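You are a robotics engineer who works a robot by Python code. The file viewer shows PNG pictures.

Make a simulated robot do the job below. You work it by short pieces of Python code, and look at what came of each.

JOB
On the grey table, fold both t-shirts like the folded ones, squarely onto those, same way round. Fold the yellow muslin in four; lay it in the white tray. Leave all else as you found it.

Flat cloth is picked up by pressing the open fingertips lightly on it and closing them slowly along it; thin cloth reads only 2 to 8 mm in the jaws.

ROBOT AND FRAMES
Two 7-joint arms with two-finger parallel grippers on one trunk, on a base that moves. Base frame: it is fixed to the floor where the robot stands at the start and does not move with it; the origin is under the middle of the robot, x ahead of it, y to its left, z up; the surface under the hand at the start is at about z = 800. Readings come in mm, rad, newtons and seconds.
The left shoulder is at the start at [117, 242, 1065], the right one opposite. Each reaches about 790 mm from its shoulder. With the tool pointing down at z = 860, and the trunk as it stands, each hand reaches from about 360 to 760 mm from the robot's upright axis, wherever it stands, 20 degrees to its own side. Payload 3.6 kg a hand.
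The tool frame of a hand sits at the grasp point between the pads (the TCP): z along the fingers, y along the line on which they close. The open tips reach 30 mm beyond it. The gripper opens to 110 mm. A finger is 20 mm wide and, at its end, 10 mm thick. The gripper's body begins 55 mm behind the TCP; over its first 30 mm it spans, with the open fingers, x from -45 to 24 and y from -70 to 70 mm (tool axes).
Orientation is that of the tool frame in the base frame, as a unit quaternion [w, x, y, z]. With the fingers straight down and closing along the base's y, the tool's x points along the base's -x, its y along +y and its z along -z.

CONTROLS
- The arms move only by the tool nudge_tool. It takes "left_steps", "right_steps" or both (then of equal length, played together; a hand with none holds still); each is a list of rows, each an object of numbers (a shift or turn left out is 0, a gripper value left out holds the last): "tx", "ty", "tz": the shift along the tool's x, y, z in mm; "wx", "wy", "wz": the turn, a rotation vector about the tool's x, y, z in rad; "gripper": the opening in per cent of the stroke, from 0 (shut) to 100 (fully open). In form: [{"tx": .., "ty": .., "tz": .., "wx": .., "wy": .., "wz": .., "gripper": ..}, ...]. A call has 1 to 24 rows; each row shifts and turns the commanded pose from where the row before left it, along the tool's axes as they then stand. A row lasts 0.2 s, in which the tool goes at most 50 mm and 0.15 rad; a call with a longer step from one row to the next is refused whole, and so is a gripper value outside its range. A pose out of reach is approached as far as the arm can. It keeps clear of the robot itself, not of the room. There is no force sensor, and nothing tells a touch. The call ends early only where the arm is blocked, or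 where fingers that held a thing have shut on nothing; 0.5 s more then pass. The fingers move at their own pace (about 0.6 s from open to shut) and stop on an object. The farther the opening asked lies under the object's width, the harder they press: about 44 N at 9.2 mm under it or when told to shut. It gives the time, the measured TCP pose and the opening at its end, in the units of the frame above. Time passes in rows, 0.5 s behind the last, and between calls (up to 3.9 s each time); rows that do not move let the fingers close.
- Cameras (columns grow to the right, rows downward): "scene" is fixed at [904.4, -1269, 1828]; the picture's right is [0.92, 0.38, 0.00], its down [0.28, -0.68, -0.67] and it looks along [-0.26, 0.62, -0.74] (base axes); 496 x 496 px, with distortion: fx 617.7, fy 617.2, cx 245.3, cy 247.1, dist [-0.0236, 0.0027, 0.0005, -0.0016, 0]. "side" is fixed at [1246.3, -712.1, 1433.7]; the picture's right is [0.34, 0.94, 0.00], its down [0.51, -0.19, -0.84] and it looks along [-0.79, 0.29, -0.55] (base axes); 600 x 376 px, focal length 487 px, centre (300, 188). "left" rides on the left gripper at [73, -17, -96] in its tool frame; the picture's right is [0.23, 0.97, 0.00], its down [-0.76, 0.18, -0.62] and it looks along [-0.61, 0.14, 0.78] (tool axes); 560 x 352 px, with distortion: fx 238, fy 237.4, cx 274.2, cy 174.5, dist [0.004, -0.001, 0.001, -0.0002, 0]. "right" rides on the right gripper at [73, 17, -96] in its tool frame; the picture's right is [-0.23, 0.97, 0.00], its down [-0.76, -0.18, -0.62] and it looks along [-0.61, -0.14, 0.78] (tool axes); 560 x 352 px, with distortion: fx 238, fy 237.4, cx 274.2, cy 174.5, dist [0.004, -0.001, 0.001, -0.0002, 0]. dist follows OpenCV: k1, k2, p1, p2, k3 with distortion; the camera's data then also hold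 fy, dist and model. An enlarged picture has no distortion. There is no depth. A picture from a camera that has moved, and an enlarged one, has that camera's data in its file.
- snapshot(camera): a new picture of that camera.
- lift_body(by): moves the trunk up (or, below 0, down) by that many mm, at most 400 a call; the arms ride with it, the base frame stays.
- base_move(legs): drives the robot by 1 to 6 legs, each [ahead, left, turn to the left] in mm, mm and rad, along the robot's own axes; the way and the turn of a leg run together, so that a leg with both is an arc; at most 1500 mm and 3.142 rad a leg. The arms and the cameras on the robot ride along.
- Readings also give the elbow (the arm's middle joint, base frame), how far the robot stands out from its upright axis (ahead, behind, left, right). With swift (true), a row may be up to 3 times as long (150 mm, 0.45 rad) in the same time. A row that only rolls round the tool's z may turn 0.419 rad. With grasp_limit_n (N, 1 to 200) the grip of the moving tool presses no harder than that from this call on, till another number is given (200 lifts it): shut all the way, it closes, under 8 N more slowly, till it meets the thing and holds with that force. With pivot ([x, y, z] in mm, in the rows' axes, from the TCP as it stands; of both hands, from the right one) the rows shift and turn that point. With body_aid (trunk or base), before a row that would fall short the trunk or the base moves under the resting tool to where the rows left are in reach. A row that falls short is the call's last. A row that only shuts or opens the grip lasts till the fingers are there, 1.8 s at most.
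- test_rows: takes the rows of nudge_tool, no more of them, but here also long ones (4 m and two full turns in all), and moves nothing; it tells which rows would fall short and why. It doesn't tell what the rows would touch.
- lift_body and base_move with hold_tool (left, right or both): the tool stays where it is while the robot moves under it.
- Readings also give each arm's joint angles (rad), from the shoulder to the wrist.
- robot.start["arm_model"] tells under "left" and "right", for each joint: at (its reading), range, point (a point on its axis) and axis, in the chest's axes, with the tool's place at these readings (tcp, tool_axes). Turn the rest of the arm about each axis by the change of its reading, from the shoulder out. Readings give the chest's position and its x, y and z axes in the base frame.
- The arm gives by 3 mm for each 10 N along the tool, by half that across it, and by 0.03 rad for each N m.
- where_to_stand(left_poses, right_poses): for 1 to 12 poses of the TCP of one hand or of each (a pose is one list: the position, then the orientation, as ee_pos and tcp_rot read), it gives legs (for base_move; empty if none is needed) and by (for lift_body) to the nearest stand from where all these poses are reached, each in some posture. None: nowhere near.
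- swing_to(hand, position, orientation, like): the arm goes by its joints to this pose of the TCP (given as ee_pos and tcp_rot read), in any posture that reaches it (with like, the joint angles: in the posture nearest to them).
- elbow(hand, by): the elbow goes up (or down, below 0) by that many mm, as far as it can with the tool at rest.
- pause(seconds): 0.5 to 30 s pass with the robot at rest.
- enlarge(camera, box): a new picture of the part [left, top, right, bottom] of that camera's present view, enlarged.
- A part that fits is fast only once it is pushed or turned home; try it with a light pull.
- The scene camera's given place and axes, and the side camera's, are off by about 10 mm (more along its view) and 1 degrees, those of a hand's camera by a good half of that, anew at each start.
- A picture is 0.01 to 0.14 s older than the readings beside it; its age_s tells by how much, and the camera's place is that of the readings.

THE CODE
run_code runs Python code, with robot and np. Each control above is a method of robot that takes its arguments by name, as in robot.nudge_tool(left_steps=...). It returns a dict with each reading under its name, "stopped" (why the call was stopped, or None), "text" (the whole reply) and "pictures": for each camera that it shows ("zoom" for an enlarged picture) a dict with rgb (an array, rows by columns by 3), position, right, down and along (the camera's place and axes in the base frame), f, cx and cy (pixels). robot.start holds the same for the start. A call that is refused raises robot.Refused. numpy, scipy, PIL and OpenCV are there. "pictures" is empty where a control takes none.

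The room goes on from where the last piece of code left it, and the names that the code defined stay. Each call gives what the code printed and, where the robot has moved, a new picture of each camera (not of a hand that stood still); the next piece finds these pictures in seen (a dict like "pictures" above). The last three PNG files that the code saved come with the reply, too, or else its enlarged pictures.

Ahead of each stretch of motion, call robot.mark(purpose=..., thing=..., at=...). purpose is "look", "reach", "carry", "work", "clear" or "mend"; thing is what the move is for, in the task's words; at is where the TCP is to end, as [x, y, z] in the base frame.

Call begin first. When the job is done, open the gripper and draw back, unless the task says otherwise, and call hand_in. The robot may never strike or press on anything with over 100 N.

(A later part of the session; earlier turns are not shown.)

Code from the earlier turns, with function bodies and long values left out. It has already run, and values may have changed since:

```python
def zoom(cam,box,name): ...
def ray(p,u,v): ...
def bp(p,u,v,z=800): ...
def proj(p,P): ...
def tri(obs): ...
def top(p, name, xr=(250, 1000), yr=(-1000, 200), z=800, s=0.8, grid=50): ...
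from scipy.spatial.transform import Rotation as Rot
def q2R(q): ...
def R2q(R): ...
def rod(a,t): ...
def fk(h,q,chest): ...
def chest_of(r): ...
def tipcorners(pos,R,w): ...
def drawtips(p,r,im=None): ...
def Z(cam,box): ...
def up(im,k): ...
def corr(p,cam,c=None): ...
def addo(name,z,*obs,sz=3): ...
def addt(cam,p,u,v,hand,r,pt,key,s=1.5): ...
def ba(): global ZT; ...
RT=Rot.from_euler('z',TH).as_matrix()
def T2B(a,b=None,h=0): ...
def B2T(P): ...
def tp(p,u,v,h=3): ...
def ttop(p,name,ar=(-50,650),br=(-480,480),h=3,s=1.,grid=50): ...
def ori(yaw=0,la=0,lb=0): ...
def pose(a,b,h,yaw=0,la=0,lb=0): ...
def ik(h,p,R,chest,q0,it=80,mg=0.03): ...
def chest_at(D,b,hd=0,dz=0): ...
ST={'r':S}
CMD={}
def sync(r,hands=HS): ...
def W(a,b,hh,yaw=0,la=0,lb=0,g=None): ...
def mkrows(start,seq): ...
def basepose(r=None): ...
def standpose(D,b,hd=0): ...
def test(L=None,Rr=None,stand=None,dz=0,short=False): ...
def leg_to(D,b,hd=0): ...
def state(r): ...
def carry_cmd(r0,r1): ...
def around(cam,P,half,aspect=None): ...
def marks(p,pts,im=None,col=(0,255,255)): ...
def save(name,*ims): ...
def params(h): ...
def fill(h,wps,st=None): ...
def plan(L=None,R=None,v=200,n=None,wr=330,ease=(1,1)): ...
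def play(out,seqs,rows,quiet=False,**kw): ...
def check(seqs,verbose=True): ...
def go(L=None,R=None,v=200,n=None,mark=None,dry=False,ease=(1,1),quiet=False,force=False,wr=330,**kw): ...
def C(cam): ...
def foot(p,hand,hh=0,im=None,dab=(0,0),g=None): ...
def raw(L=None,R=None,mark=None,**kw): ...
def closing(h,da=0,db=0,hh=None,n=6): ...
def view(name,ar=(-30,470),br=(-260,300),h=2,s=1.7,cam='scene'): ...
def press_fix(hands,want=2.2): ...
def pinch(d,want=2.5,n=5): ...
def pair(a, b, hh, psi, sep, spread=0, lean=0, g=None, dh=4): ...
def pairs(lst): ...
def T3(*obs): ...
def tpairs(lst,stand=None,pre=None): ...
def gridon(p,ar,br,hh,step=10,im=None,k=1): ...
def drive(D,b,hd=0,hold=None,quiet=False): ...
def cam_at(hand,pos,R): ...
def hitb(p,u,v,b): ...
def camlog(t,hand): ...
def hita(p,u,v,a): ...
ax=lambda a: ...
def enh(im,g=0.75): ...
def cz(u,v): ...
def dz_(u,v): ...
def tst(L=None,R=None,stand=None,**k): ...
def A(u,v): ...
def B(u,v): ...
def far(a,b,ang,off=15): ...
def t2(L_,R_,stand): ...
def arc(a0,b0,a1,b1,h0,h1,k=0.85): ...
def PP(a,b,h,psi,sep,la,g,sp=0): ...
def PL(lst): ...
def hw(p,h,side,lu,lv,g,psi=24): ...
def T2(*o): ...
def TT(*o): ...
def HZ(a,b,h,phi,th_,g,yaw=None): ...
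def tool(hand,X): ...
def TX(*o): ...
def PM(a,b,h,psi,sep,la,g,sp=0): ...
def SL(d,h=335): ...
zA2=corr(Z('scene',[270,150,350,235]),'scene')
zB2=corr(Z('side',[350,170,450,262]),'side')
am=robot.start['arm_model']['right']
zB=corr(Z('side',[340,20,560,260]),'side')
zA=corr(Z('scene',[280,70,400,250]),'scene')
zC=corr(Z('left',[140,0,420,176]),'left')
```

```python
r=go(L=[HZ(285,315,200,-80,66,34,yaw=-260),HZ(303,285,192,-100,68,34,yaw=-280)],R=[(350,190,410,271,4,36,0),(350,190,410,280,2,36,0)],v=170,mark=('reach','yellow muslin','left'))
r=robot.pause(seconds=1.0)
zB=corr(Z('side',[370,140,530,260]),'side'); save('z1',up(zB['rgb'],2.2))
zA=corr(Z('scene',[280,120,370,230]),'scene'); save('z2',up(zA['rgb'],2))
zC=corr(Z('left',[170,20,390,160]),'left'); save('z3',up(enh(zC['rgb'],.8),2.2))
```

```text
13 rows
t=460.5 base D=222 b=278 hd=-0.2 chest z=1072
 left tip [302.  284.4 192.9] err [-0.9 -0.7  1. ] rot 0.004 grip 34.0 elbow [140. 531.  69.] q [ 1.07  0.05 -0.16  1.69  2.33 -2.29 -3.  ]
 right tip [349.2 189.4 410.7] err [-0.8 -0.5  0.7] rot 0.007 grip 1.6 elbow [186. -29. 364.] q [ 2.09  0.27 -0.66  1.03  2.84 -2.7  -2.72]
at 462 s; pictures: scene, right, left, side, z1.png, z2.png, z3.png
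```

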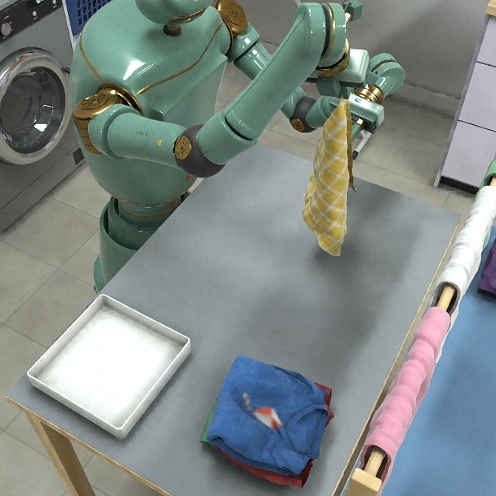

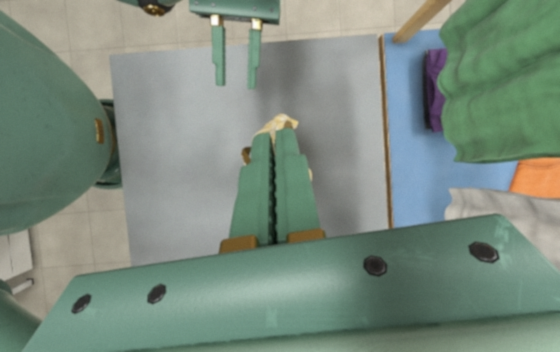

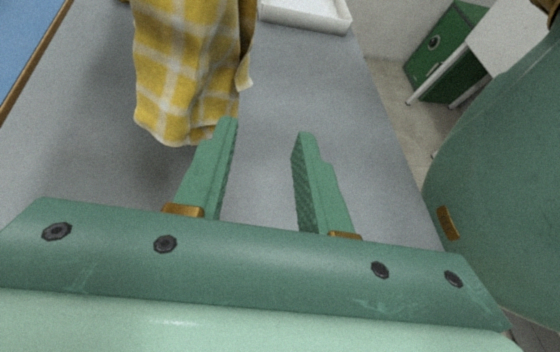

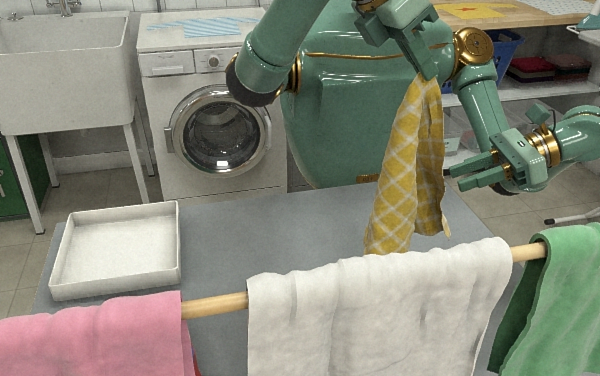

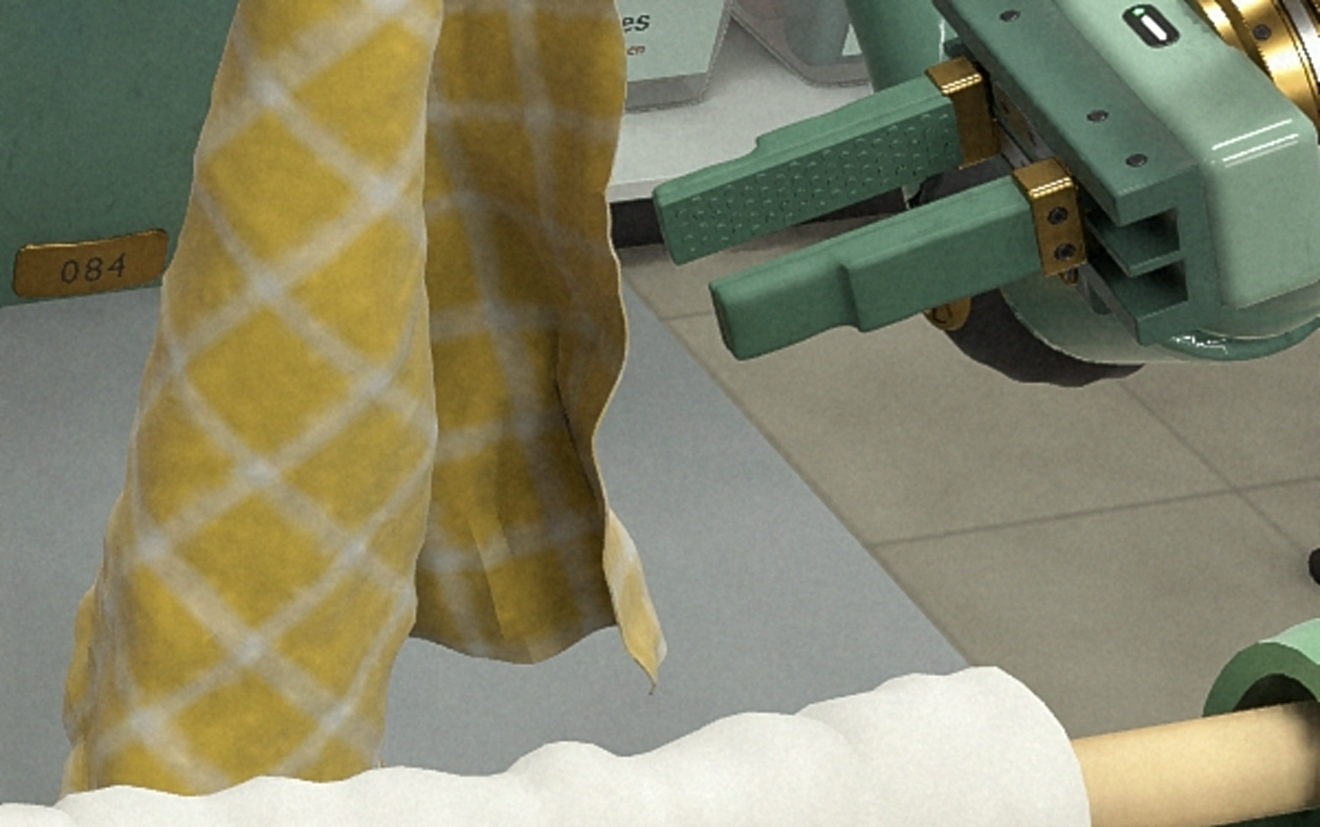

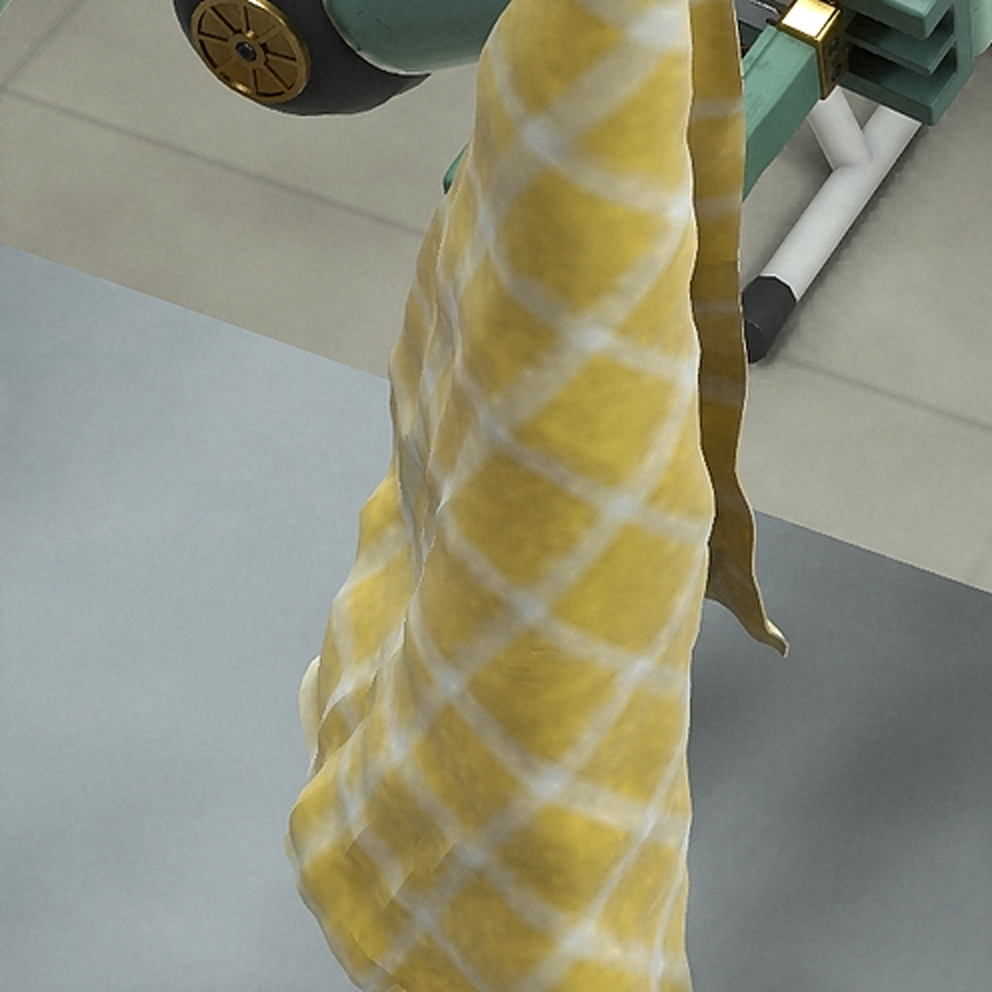

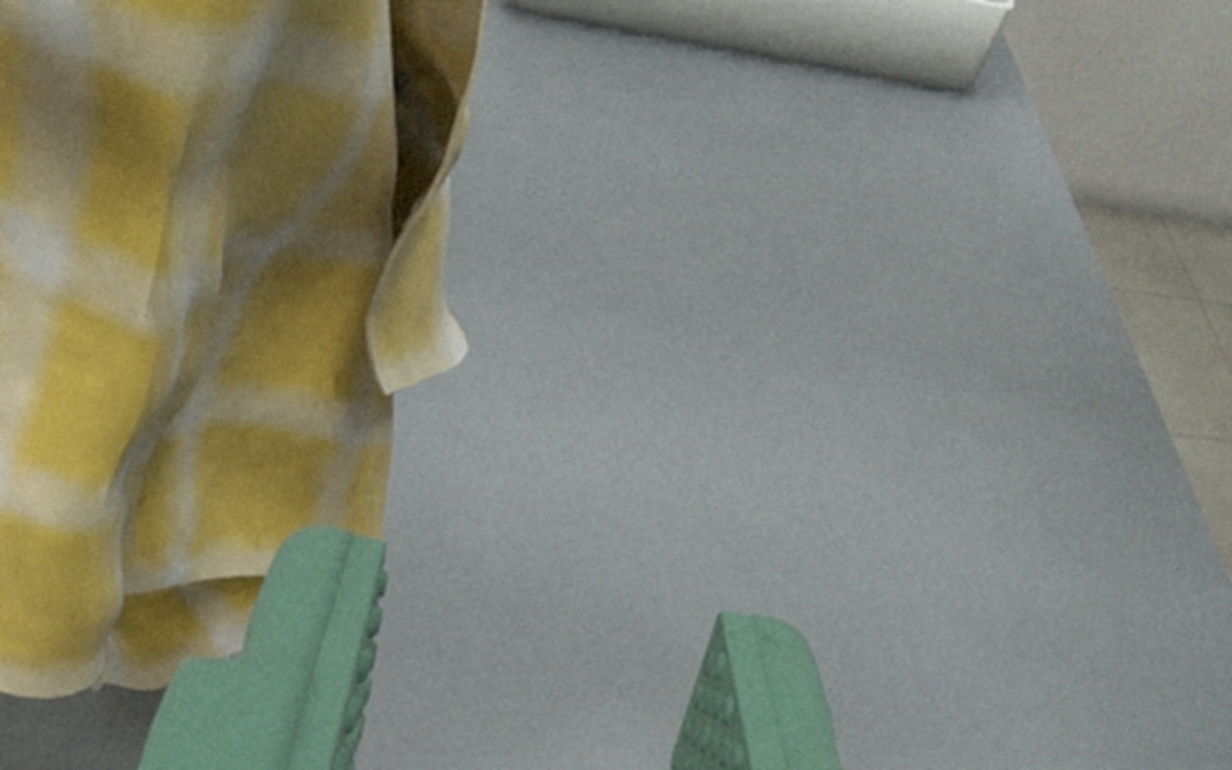

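```python
zR=corr(Z('right',[205,70,305,180]),'right'); save('z1',up(enh(zR['rgb'],.9),2.4))
for nm,u,v,h in [('C2',387,393,159),('b1',467,350,153),('emid',367,325,168),('e1',397,240,184),('e1.5',455,150,203),('fold',388,560,100)]:
    print(nm,[tp(zC,u/2.2,v/2.2,hh) for hh in (h-16,h-8,h,h+8)])
print('b1',TT((zC,2.2,467,350),(zA,2,308,680)))
p,R,g=CMD['left']
for loc in ([10,17,30],[10,-17,30]): print(loc,(proj(zR,p+R@np.array(loc))*2.4).round(0),(proj(zB,p+R@np.array(loc))*2.2).round(0),(proj(zC,p+R@np.array(loc))*2.2).round(0))
```

```text
C2 [array([312.2, 196.4, 143. ]), array([313.1, 205. , 151. ]), array([313.9, 213.6, 159. ]), array([314.8, 222.1, 167. ])]
b1 [array([296.9, 177. , 137. ]), array([298.4, 186.3, 145. ]), array([300. , 195.5, 153. ]), array([301.6, 204.7, 161. ])]
emid [array([316.1, 191.1, 152. ]), array([316.8, 200.5, 160. ]), array([317.5, 209.9, 168. ]), array([318.2, 219.2, 176. ])]
e1 [array([312.7, 190.4, 168. ]), array([313.7, 200.9, 176. ]), array([314.7, 211.4, 184. ]), array([315.6, 222. , 192. ])]
e1.5 [array([306.4, 194.8, 187. ]), array([308. , 206.7, 195. ]), array([309.6, 218.7, 203. ]), array([311.1, 230.6, 211. ])]
fold [array([306.7, 182.3,  84. ]), array([307.5, 189.1,  92. ]), array([308.3, 195.9, 100. ]), array([309.1, 202.7, 108. ])]
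b1 (array([299., 179., 138.]), [[-5.3, 1.0], [-4.0, -2.2]])
[10, 17, 30] [[463. 189.]] [[635. 203.]] [[709. 603.]]
[10, -17, 30] [[641. 209.]] [[678. 275.]] [[384. 533.]]
at 462 s; pictures: z1.png
```

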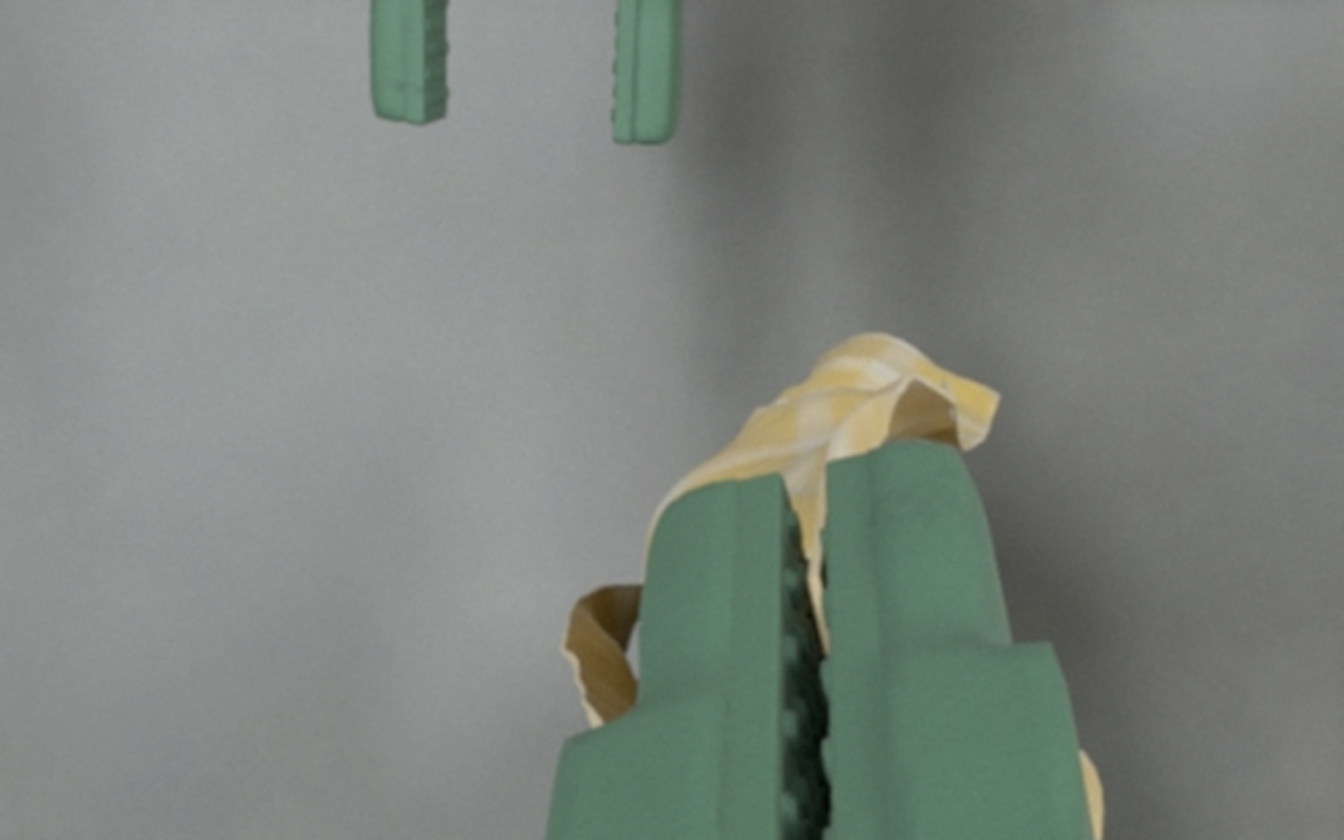

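```python
print('fold earlier',TT((zA2,2,767,670),(zB2,2,745,615)),TT((zA2,2,778,380),(zB2,2,787,325)),TT((zA2,2,775,530),(zB2,2,768,475)))
from scipy.optimize import least_squares
def FK(hand,q,r=None):
    r=r or ST['r']; m=robot.start['arm_model'][hand]; Rm=np.eye(3); t=np.zeros(3); P=[]
    for i in range(7):
        ax=np.array(m['axis'][i]); pt=np.array(m['point'][i]); P.append(Rm@pt+t)
        Ri=Rot.from_rotvec(ax/np.linalg.norm(ax)*(q[i]-m['at'][i])).as_matrix()
        t=t+Rm@(pt-Ri@pt); Rm=Rm@Ri
    C=np.array(r['chest axes']).T; c=np.array(r['chest position'])
    return C@(Rm@np.array(m['tcp'])+t)+c, C@Rm@np.array(m['tool_axes']).T, [C@x+c for x in P]
q0=np.array(ST['r']['left_joint angles']); a_,b_,P=FK('left',q0); print(a_-CMD['left'][0],np.round(Rot.from_matrix(b_@CMD['left'][1].T).as_rotvec(),3),B2T(P[3]))
def IK(hand,w,eh,q0):
    p,R,_=W(*w)
    def f(q):
        a_,b_,P=FK(hand,q); return np.r_[a_-p,300*Rot.from_matrix(b_@R.T).as_rotvec(),B2T(P[3])[2]-eh]
    s=least_squares(f,q0); return s.x.round(2),B2T(FK(hand,s.x)[2][3]).round(0),round(s.cost,1)
for phi,t_,yaw in ((-100,68,-280),(-100,60,-268),(-100,55,-265),(-90,60,-260),(-110,55,-270)):
    for eh in (70,120,170): print(phi,t_,yaw,eh,IK('left',HZ(308,182,150,phi,t_,30,yaw=yaw),eh,q0))
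```

```text
fold earlier (array([359., 211., 103.]), [[0.1, -1.8], [-0.9, 1.4]]) (array([352., 212., 172.]), [[0.4, -4.1], [-2.1, 3.1]]) (array([356., 212., 137.]), [[0.3, -3.4], [-1.7, 2.5]])
[-1.42042284 -0.54930618  1.64926674] [ 0.003 -0.001 -0.002] [140.51535759 531.62066266  69.60905857]
-100 68 -280 70 (array([ 0.98, -0.43,  0.02,  1.56,  1.96, -2.55, -3.08]), array([104., 393.,  70.]), np.float64(0.0))
-100 68 -280 120 (array([ 1.28,  0.27, -0.85,  1.56,  2.16, -1.36, -3.55]), array([167., 583., 120.]), np.float64(0.0))
-100 68 -280 170 (array([ 1.47,  0.39, -1.15,  1.56,  2.34, -1.09, -3.73]), array([181., 614., 170.]), np.float64(0.0))
-100 60 -268 70 (array([ 1.05, -0.23, -0.23,  1.56,  1.95, -2.32, -2.87]), array([130., 442.,  72.]), np.float64(4.7))
-100 60 -268 120 (array([ 1.28,  0.18, -0.76,  1.55,  2.07, -1.6 , -3.14]), array([172., 558., 120.]), np.float64(0.0))
-100 60 -268 170 (array([ 1.47,  0.33, -1.06,  1.55,  2.2 , -1.29, -3.29]), array([186., 597., 170.]), np.float64(0.0))
-100 55 -265 70 (array([ 1.07, -0.25, -0.24,  1.58,  1.95, -2.43, -2.72]), array([132., 436.,  77.]), np.float64(50.6))
-100 55 -265 120 (array([ 1.28,  0.12, -0.69,  1.54,  2.03, -1.77, -2.97]), array([174., 538., 120.]), np.float64(0.0))
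-100 55 -265 170 (array([ 1.47,  0.28, -1.01,  1.54,  2.15, -1.43, -3.12]), array([189., 583., 170.]), np.float64(0.0))
-90 60 -260 70 (array([ 1.08,  0.02, -0.5 ,  1.72,  1.8 , -1.83, -2.91]), array([141., 513.,  70.]), np.float64(0.0))
-90 60 -260 120 (array([ 1.28,  0.27, -0.84,  1.72,  1.88, -1.39, -3.02]), array([167., 583., 120.]), np.float64(0.0))
-90 60 -260 170 (array([ 1.47,  0.39, -1.1 ,  1.72,  1.96, -1.11, -3.11]), array([180., 616., 170.]), np.float64(0.0))
-110 55 -270 70 (array([ 1.11, -0.26, -0.22,  1.46,  3.22, -3.74, -1.59]), array([139., 435.,  87.]), np.float64(299.3))
-110 55 -270 120 (array([ 1.27, -0.04, -0.53,  1.37,  2.16, -2.11, -2.92]), array([173., 495., 120.]), np.float64(0.0))
-110 55 -270 170 (array([ 1.47,  0.18, -0.94,  1.37,  2.31, -1.66, -3.16]), array([193., 555., 170.]), np.float64(0.0))
at 462 s; pictures: none, as the robot has not moved
```

```python
zC0=zC
r=go(L=[HZ(314,236,182,-100,56,26,yaw=-263)],v=100,mark=('reach','yellow muslin'))
zC=corr(Z('left',[190,40,370,170]),'left'); save('z3',up(enh(zC['rgb'],.8),2.4))
zR=corr(Z('right',[205,90,305,180]),'right'); save('z1',up(enh(zR['rgb'],.9),2))
```

```text
8 rows
t=463.4 base D=222 b=279 hd=-0.2 chest z=1071
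 left tip [313.6 236.  181.8] err [-0.4 -0.  -0.1] rot 0.005 grip 27.2 elbow [165. 519. 103.] q [ 1.21  0.03 -0.37  1.6   2.17 -2.23 -2.7 ]
 right tip [349.5 189.5 410.5] err [-0.5 -0.4  0.5] rot 0.007 grip 1.6 elbow [186. -29. 363.] q [ 2.09  0.27 -0.66  1.03  2.84 -2.7  -2.72]
at 463 s; pictures: scene, left, side, z3.png, z1.png
```

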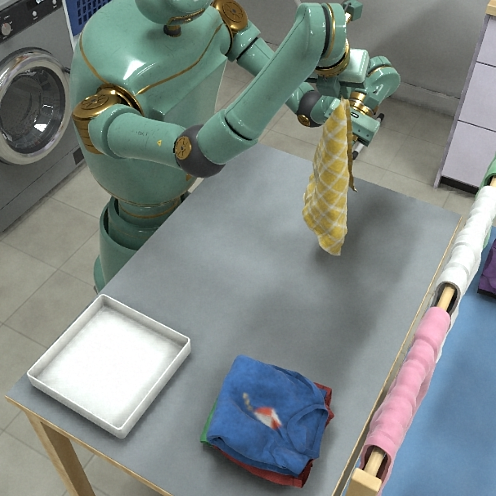

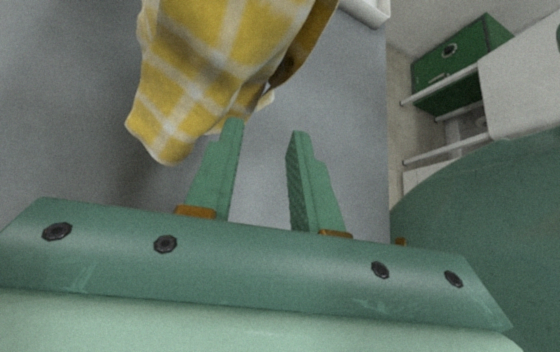

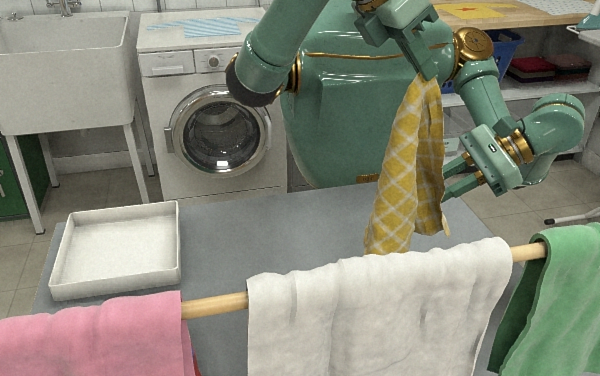

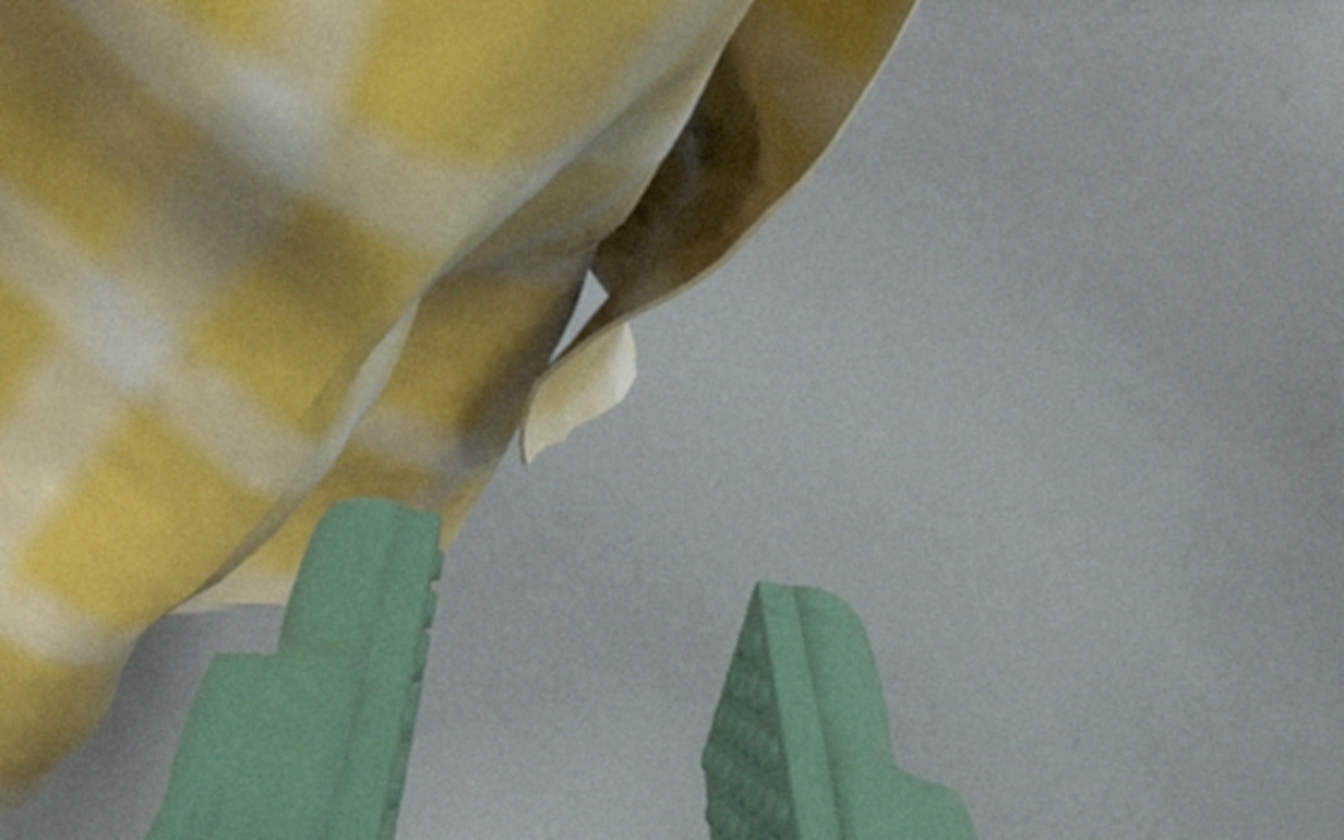

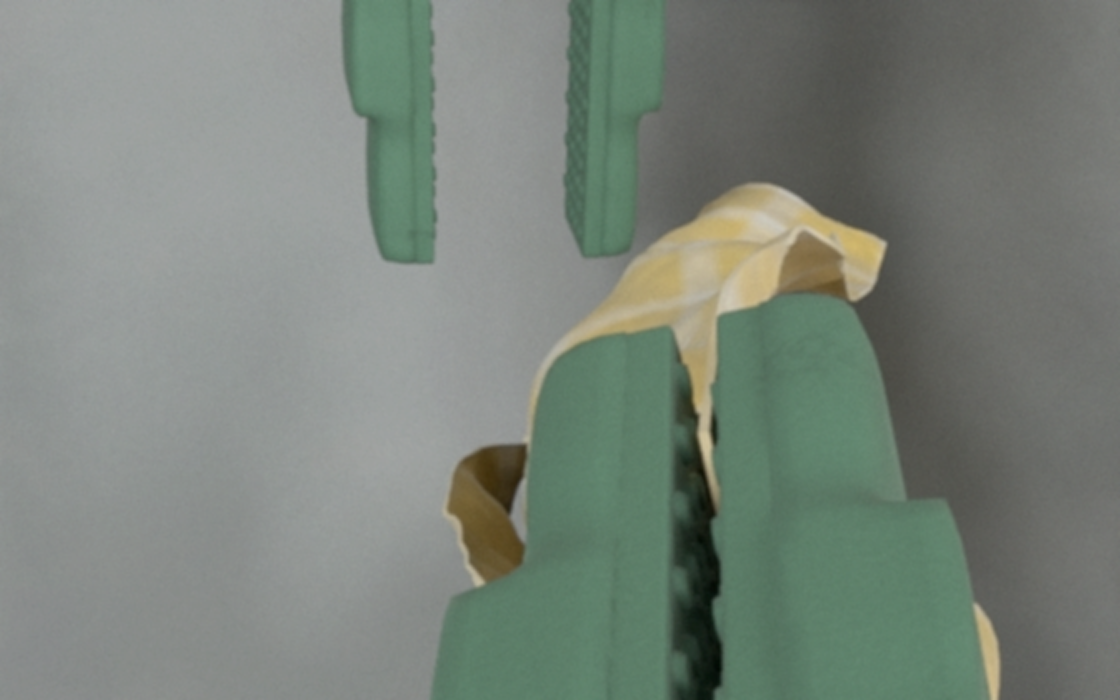

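```python
for nm,o0,o1 in [('C2',(387,393),(526,464)),('b1',(467,350),(636,372)),('b.5',(440,372),(580,425)),('emid',(367,325),(523,415)),('e1',(397,240),(545,370)),('foldtop',(393,250),(590,268)),('foldlow',(388,440),(490,480))]:
    X,e=TX((zC0,2.2,*o0),(zC,2.4,*o1)); print(nm,B2T(X).round(1),tool('left',X),[x.tolist() for x in e])
print((RT.T@CMD['left'][1]).round(2))
```

```text
C2 [312.1 201.4 148.3] [-7.2 -6.5 47.4] [[1.8, -1.1], [-2.7, 0.6]]
b1 [296.  175.7 136.5] [-4.7  6.1 77.3] [[1.9, -1.2], [-2.7, 0.7]]
b.5 [303.1 188.9 141.7] [-6.9  0.6 62.5] [[-0.7, 0.4], [1.0, -0.2]]
emid [317.1 205.1 163.9] [ 4.1 -7.6 34.9] [[0.0, -0.0], [-0.1, 0.0]]
e1 [317.  208.  179.5] [14.8 -3.7 23.8] [[-9.3, 4.3], [13.5, -1.5]]
foldtop [311.8 181.9 160.1] [13.5 -3.5 56.7] [[1.7, -1.1], [-2.5, 0.7]]
foldlow [310.7 194.  130.2] [-17.5  -9.6  63.8] [[0.5, -0.3], [-0.7, 0.1]]
[[ 0.2  -0.97 -0.14]
 [-0.58  0.01 -0.82]
 [ 0.79  0.24 -0.56]]
at 463 s; pictures: none, as the robot has not moved
```

```python
def TM(hand,dx,dy,dz,g):
    w=params(hand); R=RT.T@CMD[hand][1]; w[:3]+=R@np.array([dx,dy,dz]); w[6]=g; return tuple(w)
r=go(L=[TM('left',4,-0.5,28,24),TM('left',4,-0.5,56,24)],v=70,mark=('reach','yellow muslin'))
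zC=corr(Z('left',[190,60,370,190]),'left'); save('z3',up(enh(zC['rgb'],.8),2.4))
zR=corr(Z('right',[205,90,305,180]),'right'); save('z1',up(enh(zR['rgb'],.9),2))
```

```text
6 rows
t=465.1 base D=222 b=279 hd=-0.2 chest z=1072
 left tip [306.7 187.2 153.9] err [-0.5 -0.7  0.2] rot 0.002 grip 24.0 elbow [149. 476.  87.] q [ 1.14 -0.11 -0.38  1.57  1.99 -2.2  -2.77]
 right tip [349.4 189.5 410.5] err [-0.6 -0.3  0.5] rot 0.007 grip 1.6 elbow [186. -29. 363.] q [ 2.09  0.27 -0.66  1.03  2.84 -2.7  -2.72]
at 466 s; pictures: scene, left, side, z3.png, z1.png
```

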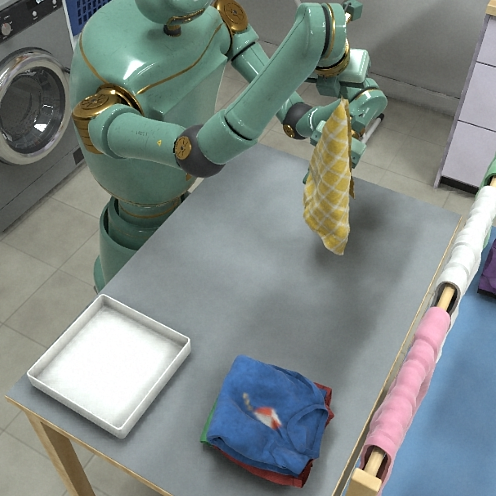

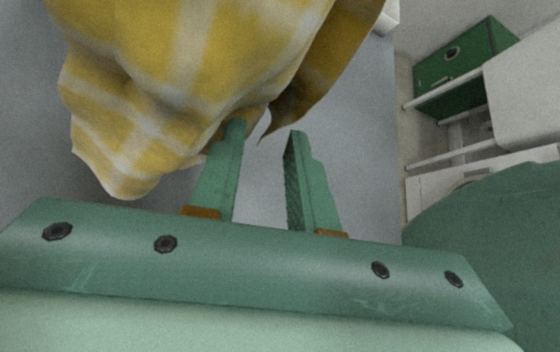

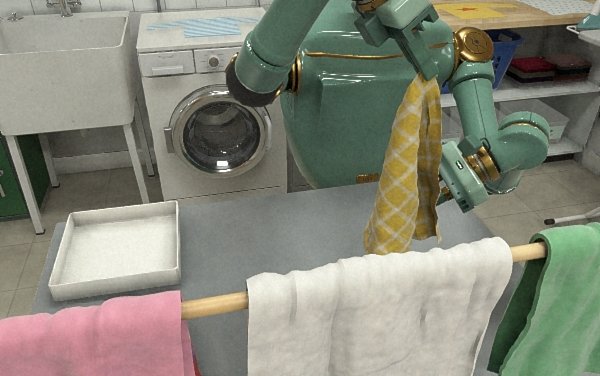

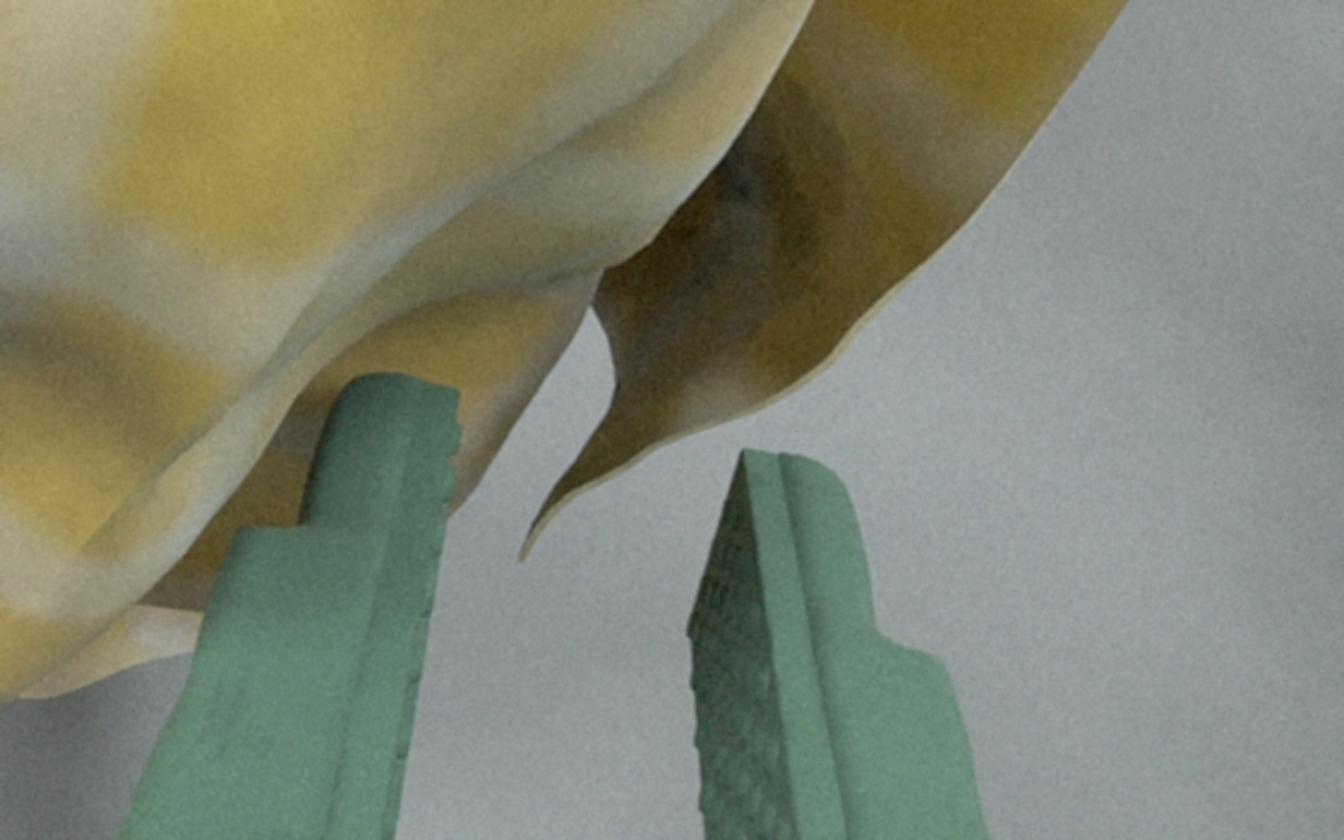

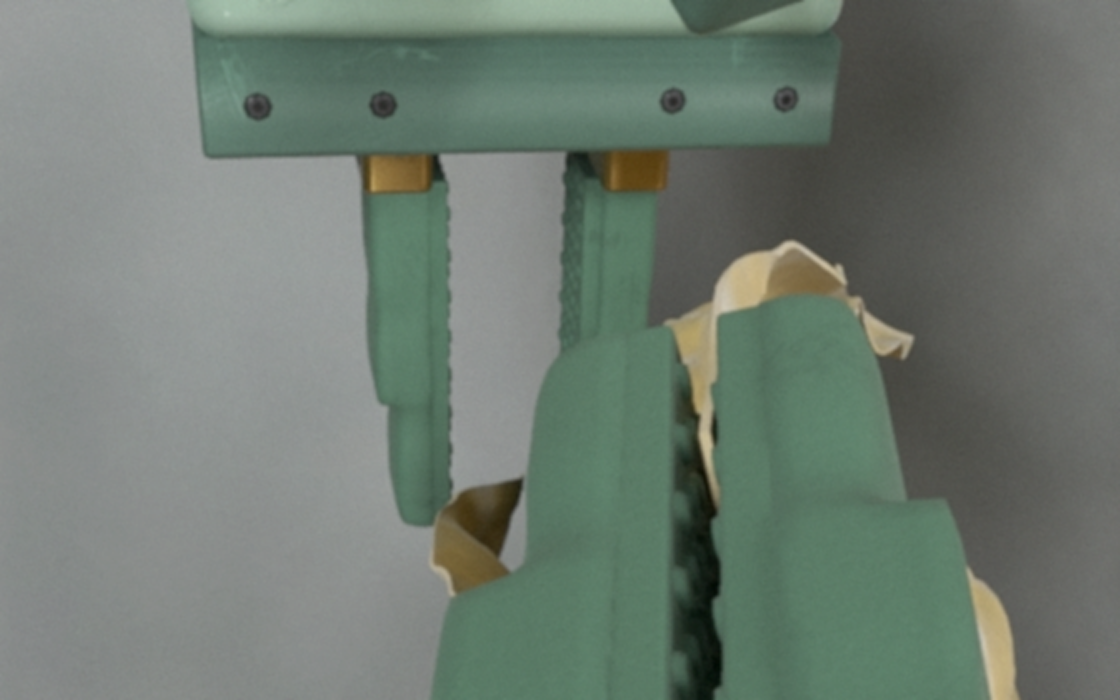

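```python
p,R,g=CMD['left']
for loc in ([-11,-6,-9],[-11,-6,-4],[-11,-6,-1],[-11,-6,3],[-14,-6,-3],[-10,12,0],[10,12,0],[10,-12,0],[0,-5,-13],[10,-2,-20]):
    print(loc,(proj(zC,p+R@(np.array(loc)+[0,0,30]))*2.4).round(0))
def onplane(pic,k,u,v,hand,axis,val):
    p,R,g=CMD[hand]; o=R.T@(pic['position']-p)-[0,0,30]; d=R.T@ray(pic,u/k,v/k); return (o+d*(val-o[axis])/d[axis]).round(1)
for nm,u,v,x in [('C2',522,560,-11),('emid',555,505,0),('e1',690,432,12),('b.5',600,430,-11)]: print(nm,onplane(zC,2.4,u,v,'left',0,x))
```

```text
[-11, -6, -9] [[480. 652.]]
[-11, -6, -4] [[484. 620.]]
[-11, -6, -1] [[486. 602.]]
[-11, -6, 3] [[489. 579.]]
[-14, -6, -3] [[479. 640.]]
[-10, 12, 0] [[674. 623.]]
[10, 12, 0] [[730. 440.]]
[10, -12, 0] [[460. 383.]]
[0, -5, -13] [[510. 577.]]
[10, -2, -20] [[567. 526.]]
C2 [-11.   -3.    7.5]
emid [ 0.  -1.7  0.2]
e1 [12.   7.7 -4.1]
b.5 [-11.    4.5  38.2]
at 466 s; pictures: none, as the robot has not moved
```

```python
r=go(L=[TM('left',1,6,2,17),TM('left',1,8,12,17)],v=50,mark=('reach','yellow muslin'))
zC=corr(Z('left',[190,60,370,190]),'left'); save('z3',up(enh(zC['rgb'],.7),2.4))
zR=corr(Z('right',[205,90,305,180]),'right'); save('z1',up(enh(zR['rgb'],.9),2))
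zA=corr(Z('scene',[290,150,335,200]),'scene'); save('z2',up(enh(zA['rgb'],.9),1.5))
```

```text
4 rows
t=466.7 base D=222 b=279 hd=-0.2 chest z=1072
 left tip [297.5 177.  150.1] err [-0.5 -0.6  0.4] rot 0.001 grip 17.2 elbow [144. 470.  82.] q [ 1.11 -0.13 -0.39  1.59  1.96 -2.18 -2.76]
 right tip [349.5 189.5 410.5] err [-0.5 -0.4  0.5] rot 0.007 grip 1.6 elbow [186. -29. 363.] q [ 2.09  0.27 -0.66  1.03  2.84 -2.7  -2.72]
at 467 s; pictures: scene, left, side, z3.png, z1.png, z2.png
```

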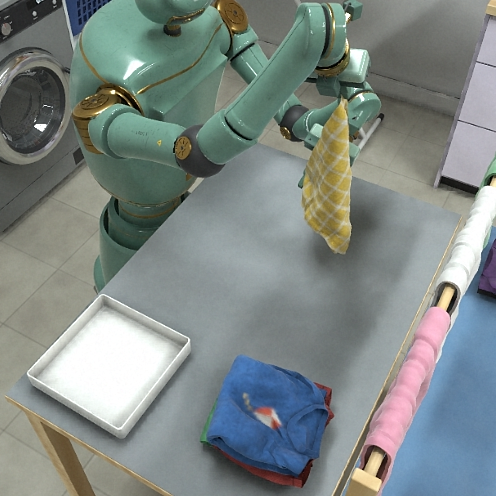

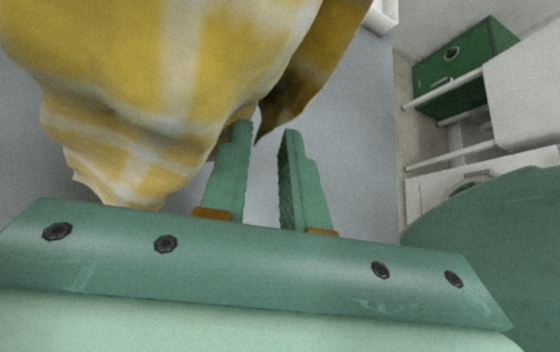

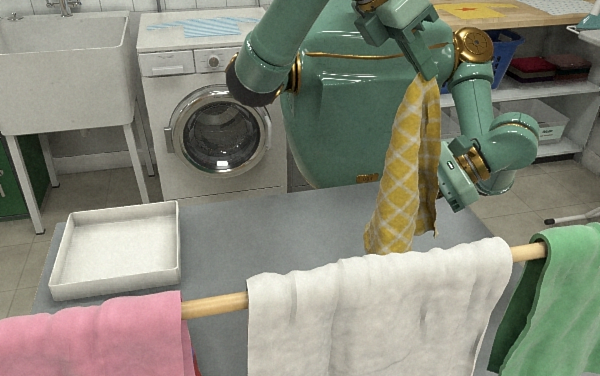

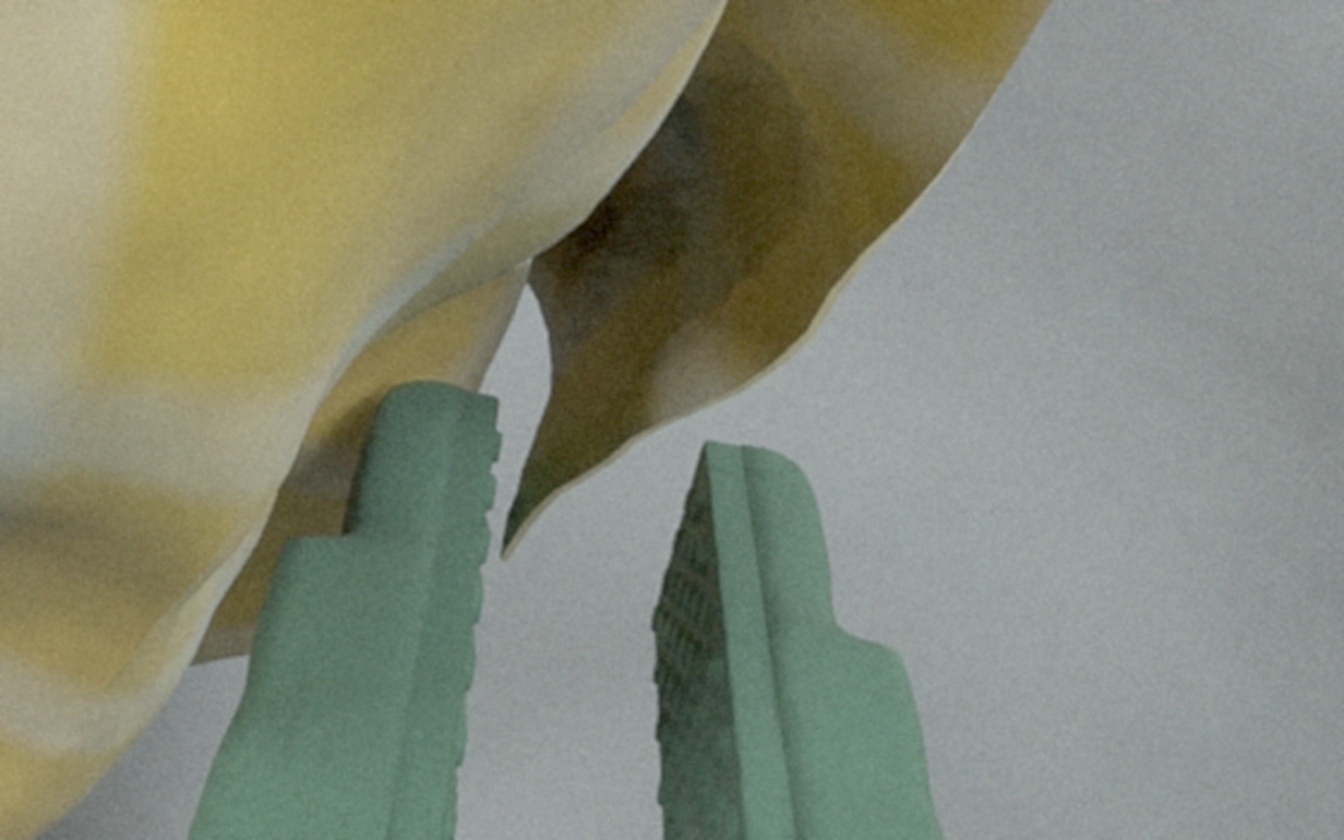

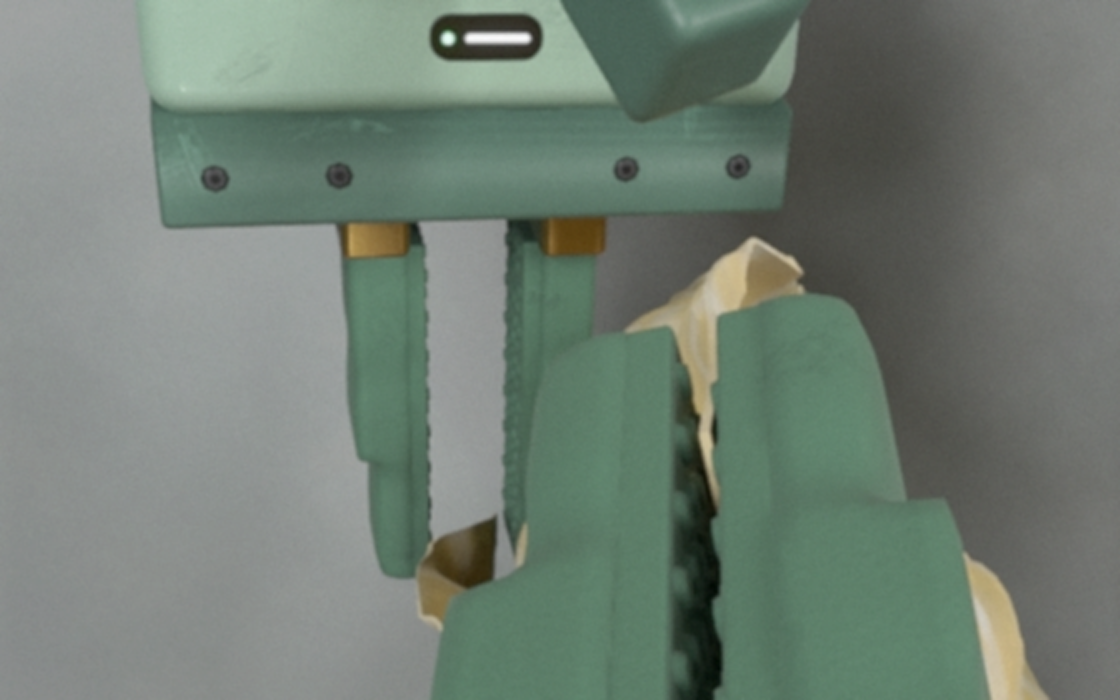

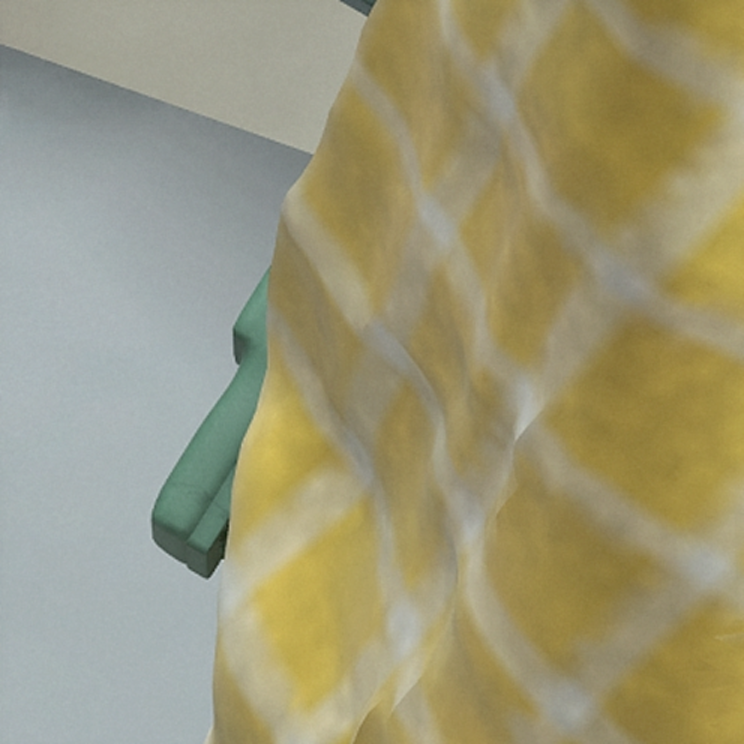

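```python
p,R,g=CMD['left']
pr_=proj(zR,p+R@np.array([10,8.6,30]))[0]*2; print(pr_, proj(zR,p+R@np.array([10,-8.6,30]))[0]*2, proj(zC,p+R@np.array([10,8.6,30]))[0]*2.4,proj(zC,p+R@np.array([10,-8.6,30]))[0]*2.4)
off=pr_-np.array([430,575]); offc=proj(zC,p+R@np.array([10,8.6,30]))[0]*2.4-np.array([706,441])
for nm,a_,b_ in [('C2',(504,558),(497,515)),('e',(640,437),(460,530)),('e1.5',(810,335),(433,546))]:
    X,e=TX((zC,2.4,*(a_+offc)),(zR,2,*(b_+off))); print(nm,tool('left',X),[x.tolist() for x in e])
```

```text
[451.36412208 629.83424534] [532.03453622 624.8777055 ] [692.22617785 430.36260232] [498.65174489 389.27952281]
C2 [-1.7 -7.  -6.5] [[-0.8, -0.5], [-0.4, -0.1]]
e [ 15.9   2.2 -14.7] [[5.1, 3.7], [2.7, 1.0]]
e1.5 [ 29.8  10.3 -21.4] [[1.5, 1.2], [0.7, 0.3]]
at 467 s; pictures: none, as the robot has not moved
```

```python
Ls=[TM('left',-3,0,4,17),TM('left',-4,0,7,12),TM('left',-4,0,8,6),TM('left',-4,0,8,0),TM('left',-4,0,8,0)]
r=raw(L=Ls,mark=('reach','yellow muslin'))
zC=corr(Z('left',[190,60,370,190]),'left'); save('z3',up(enh(zC['rgb'],.7),2.4))
zR=corr(Z('right',[205,90,305,180]),'right'); save('z1',up(enh(zR['rgb'],.9),2))
```

```text
5 rows
t=468.3 base D=222 b=278 hd=-0.2 chest z=1072
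 left tip [296.  173.  142.2] err [ 0.  -0.4  0. ] rot 0.003 grip 1.6 elbow [140. 468.  77.] q [ 1.09 -0.14 -0.4   1.59  1.93 -2.17 -2.78]
 right tip [349.5 189.6 410.5] err [-0.5 -0.3  0.5] rot 0.007 grip 1.6 elbow [186. -29. 363.] q [ 2.09  0.27 -0.66  1.03  2.84 -2.7  -2.72]
at 469 s; pictures: scene, left, side, z3.png, z1.png
```

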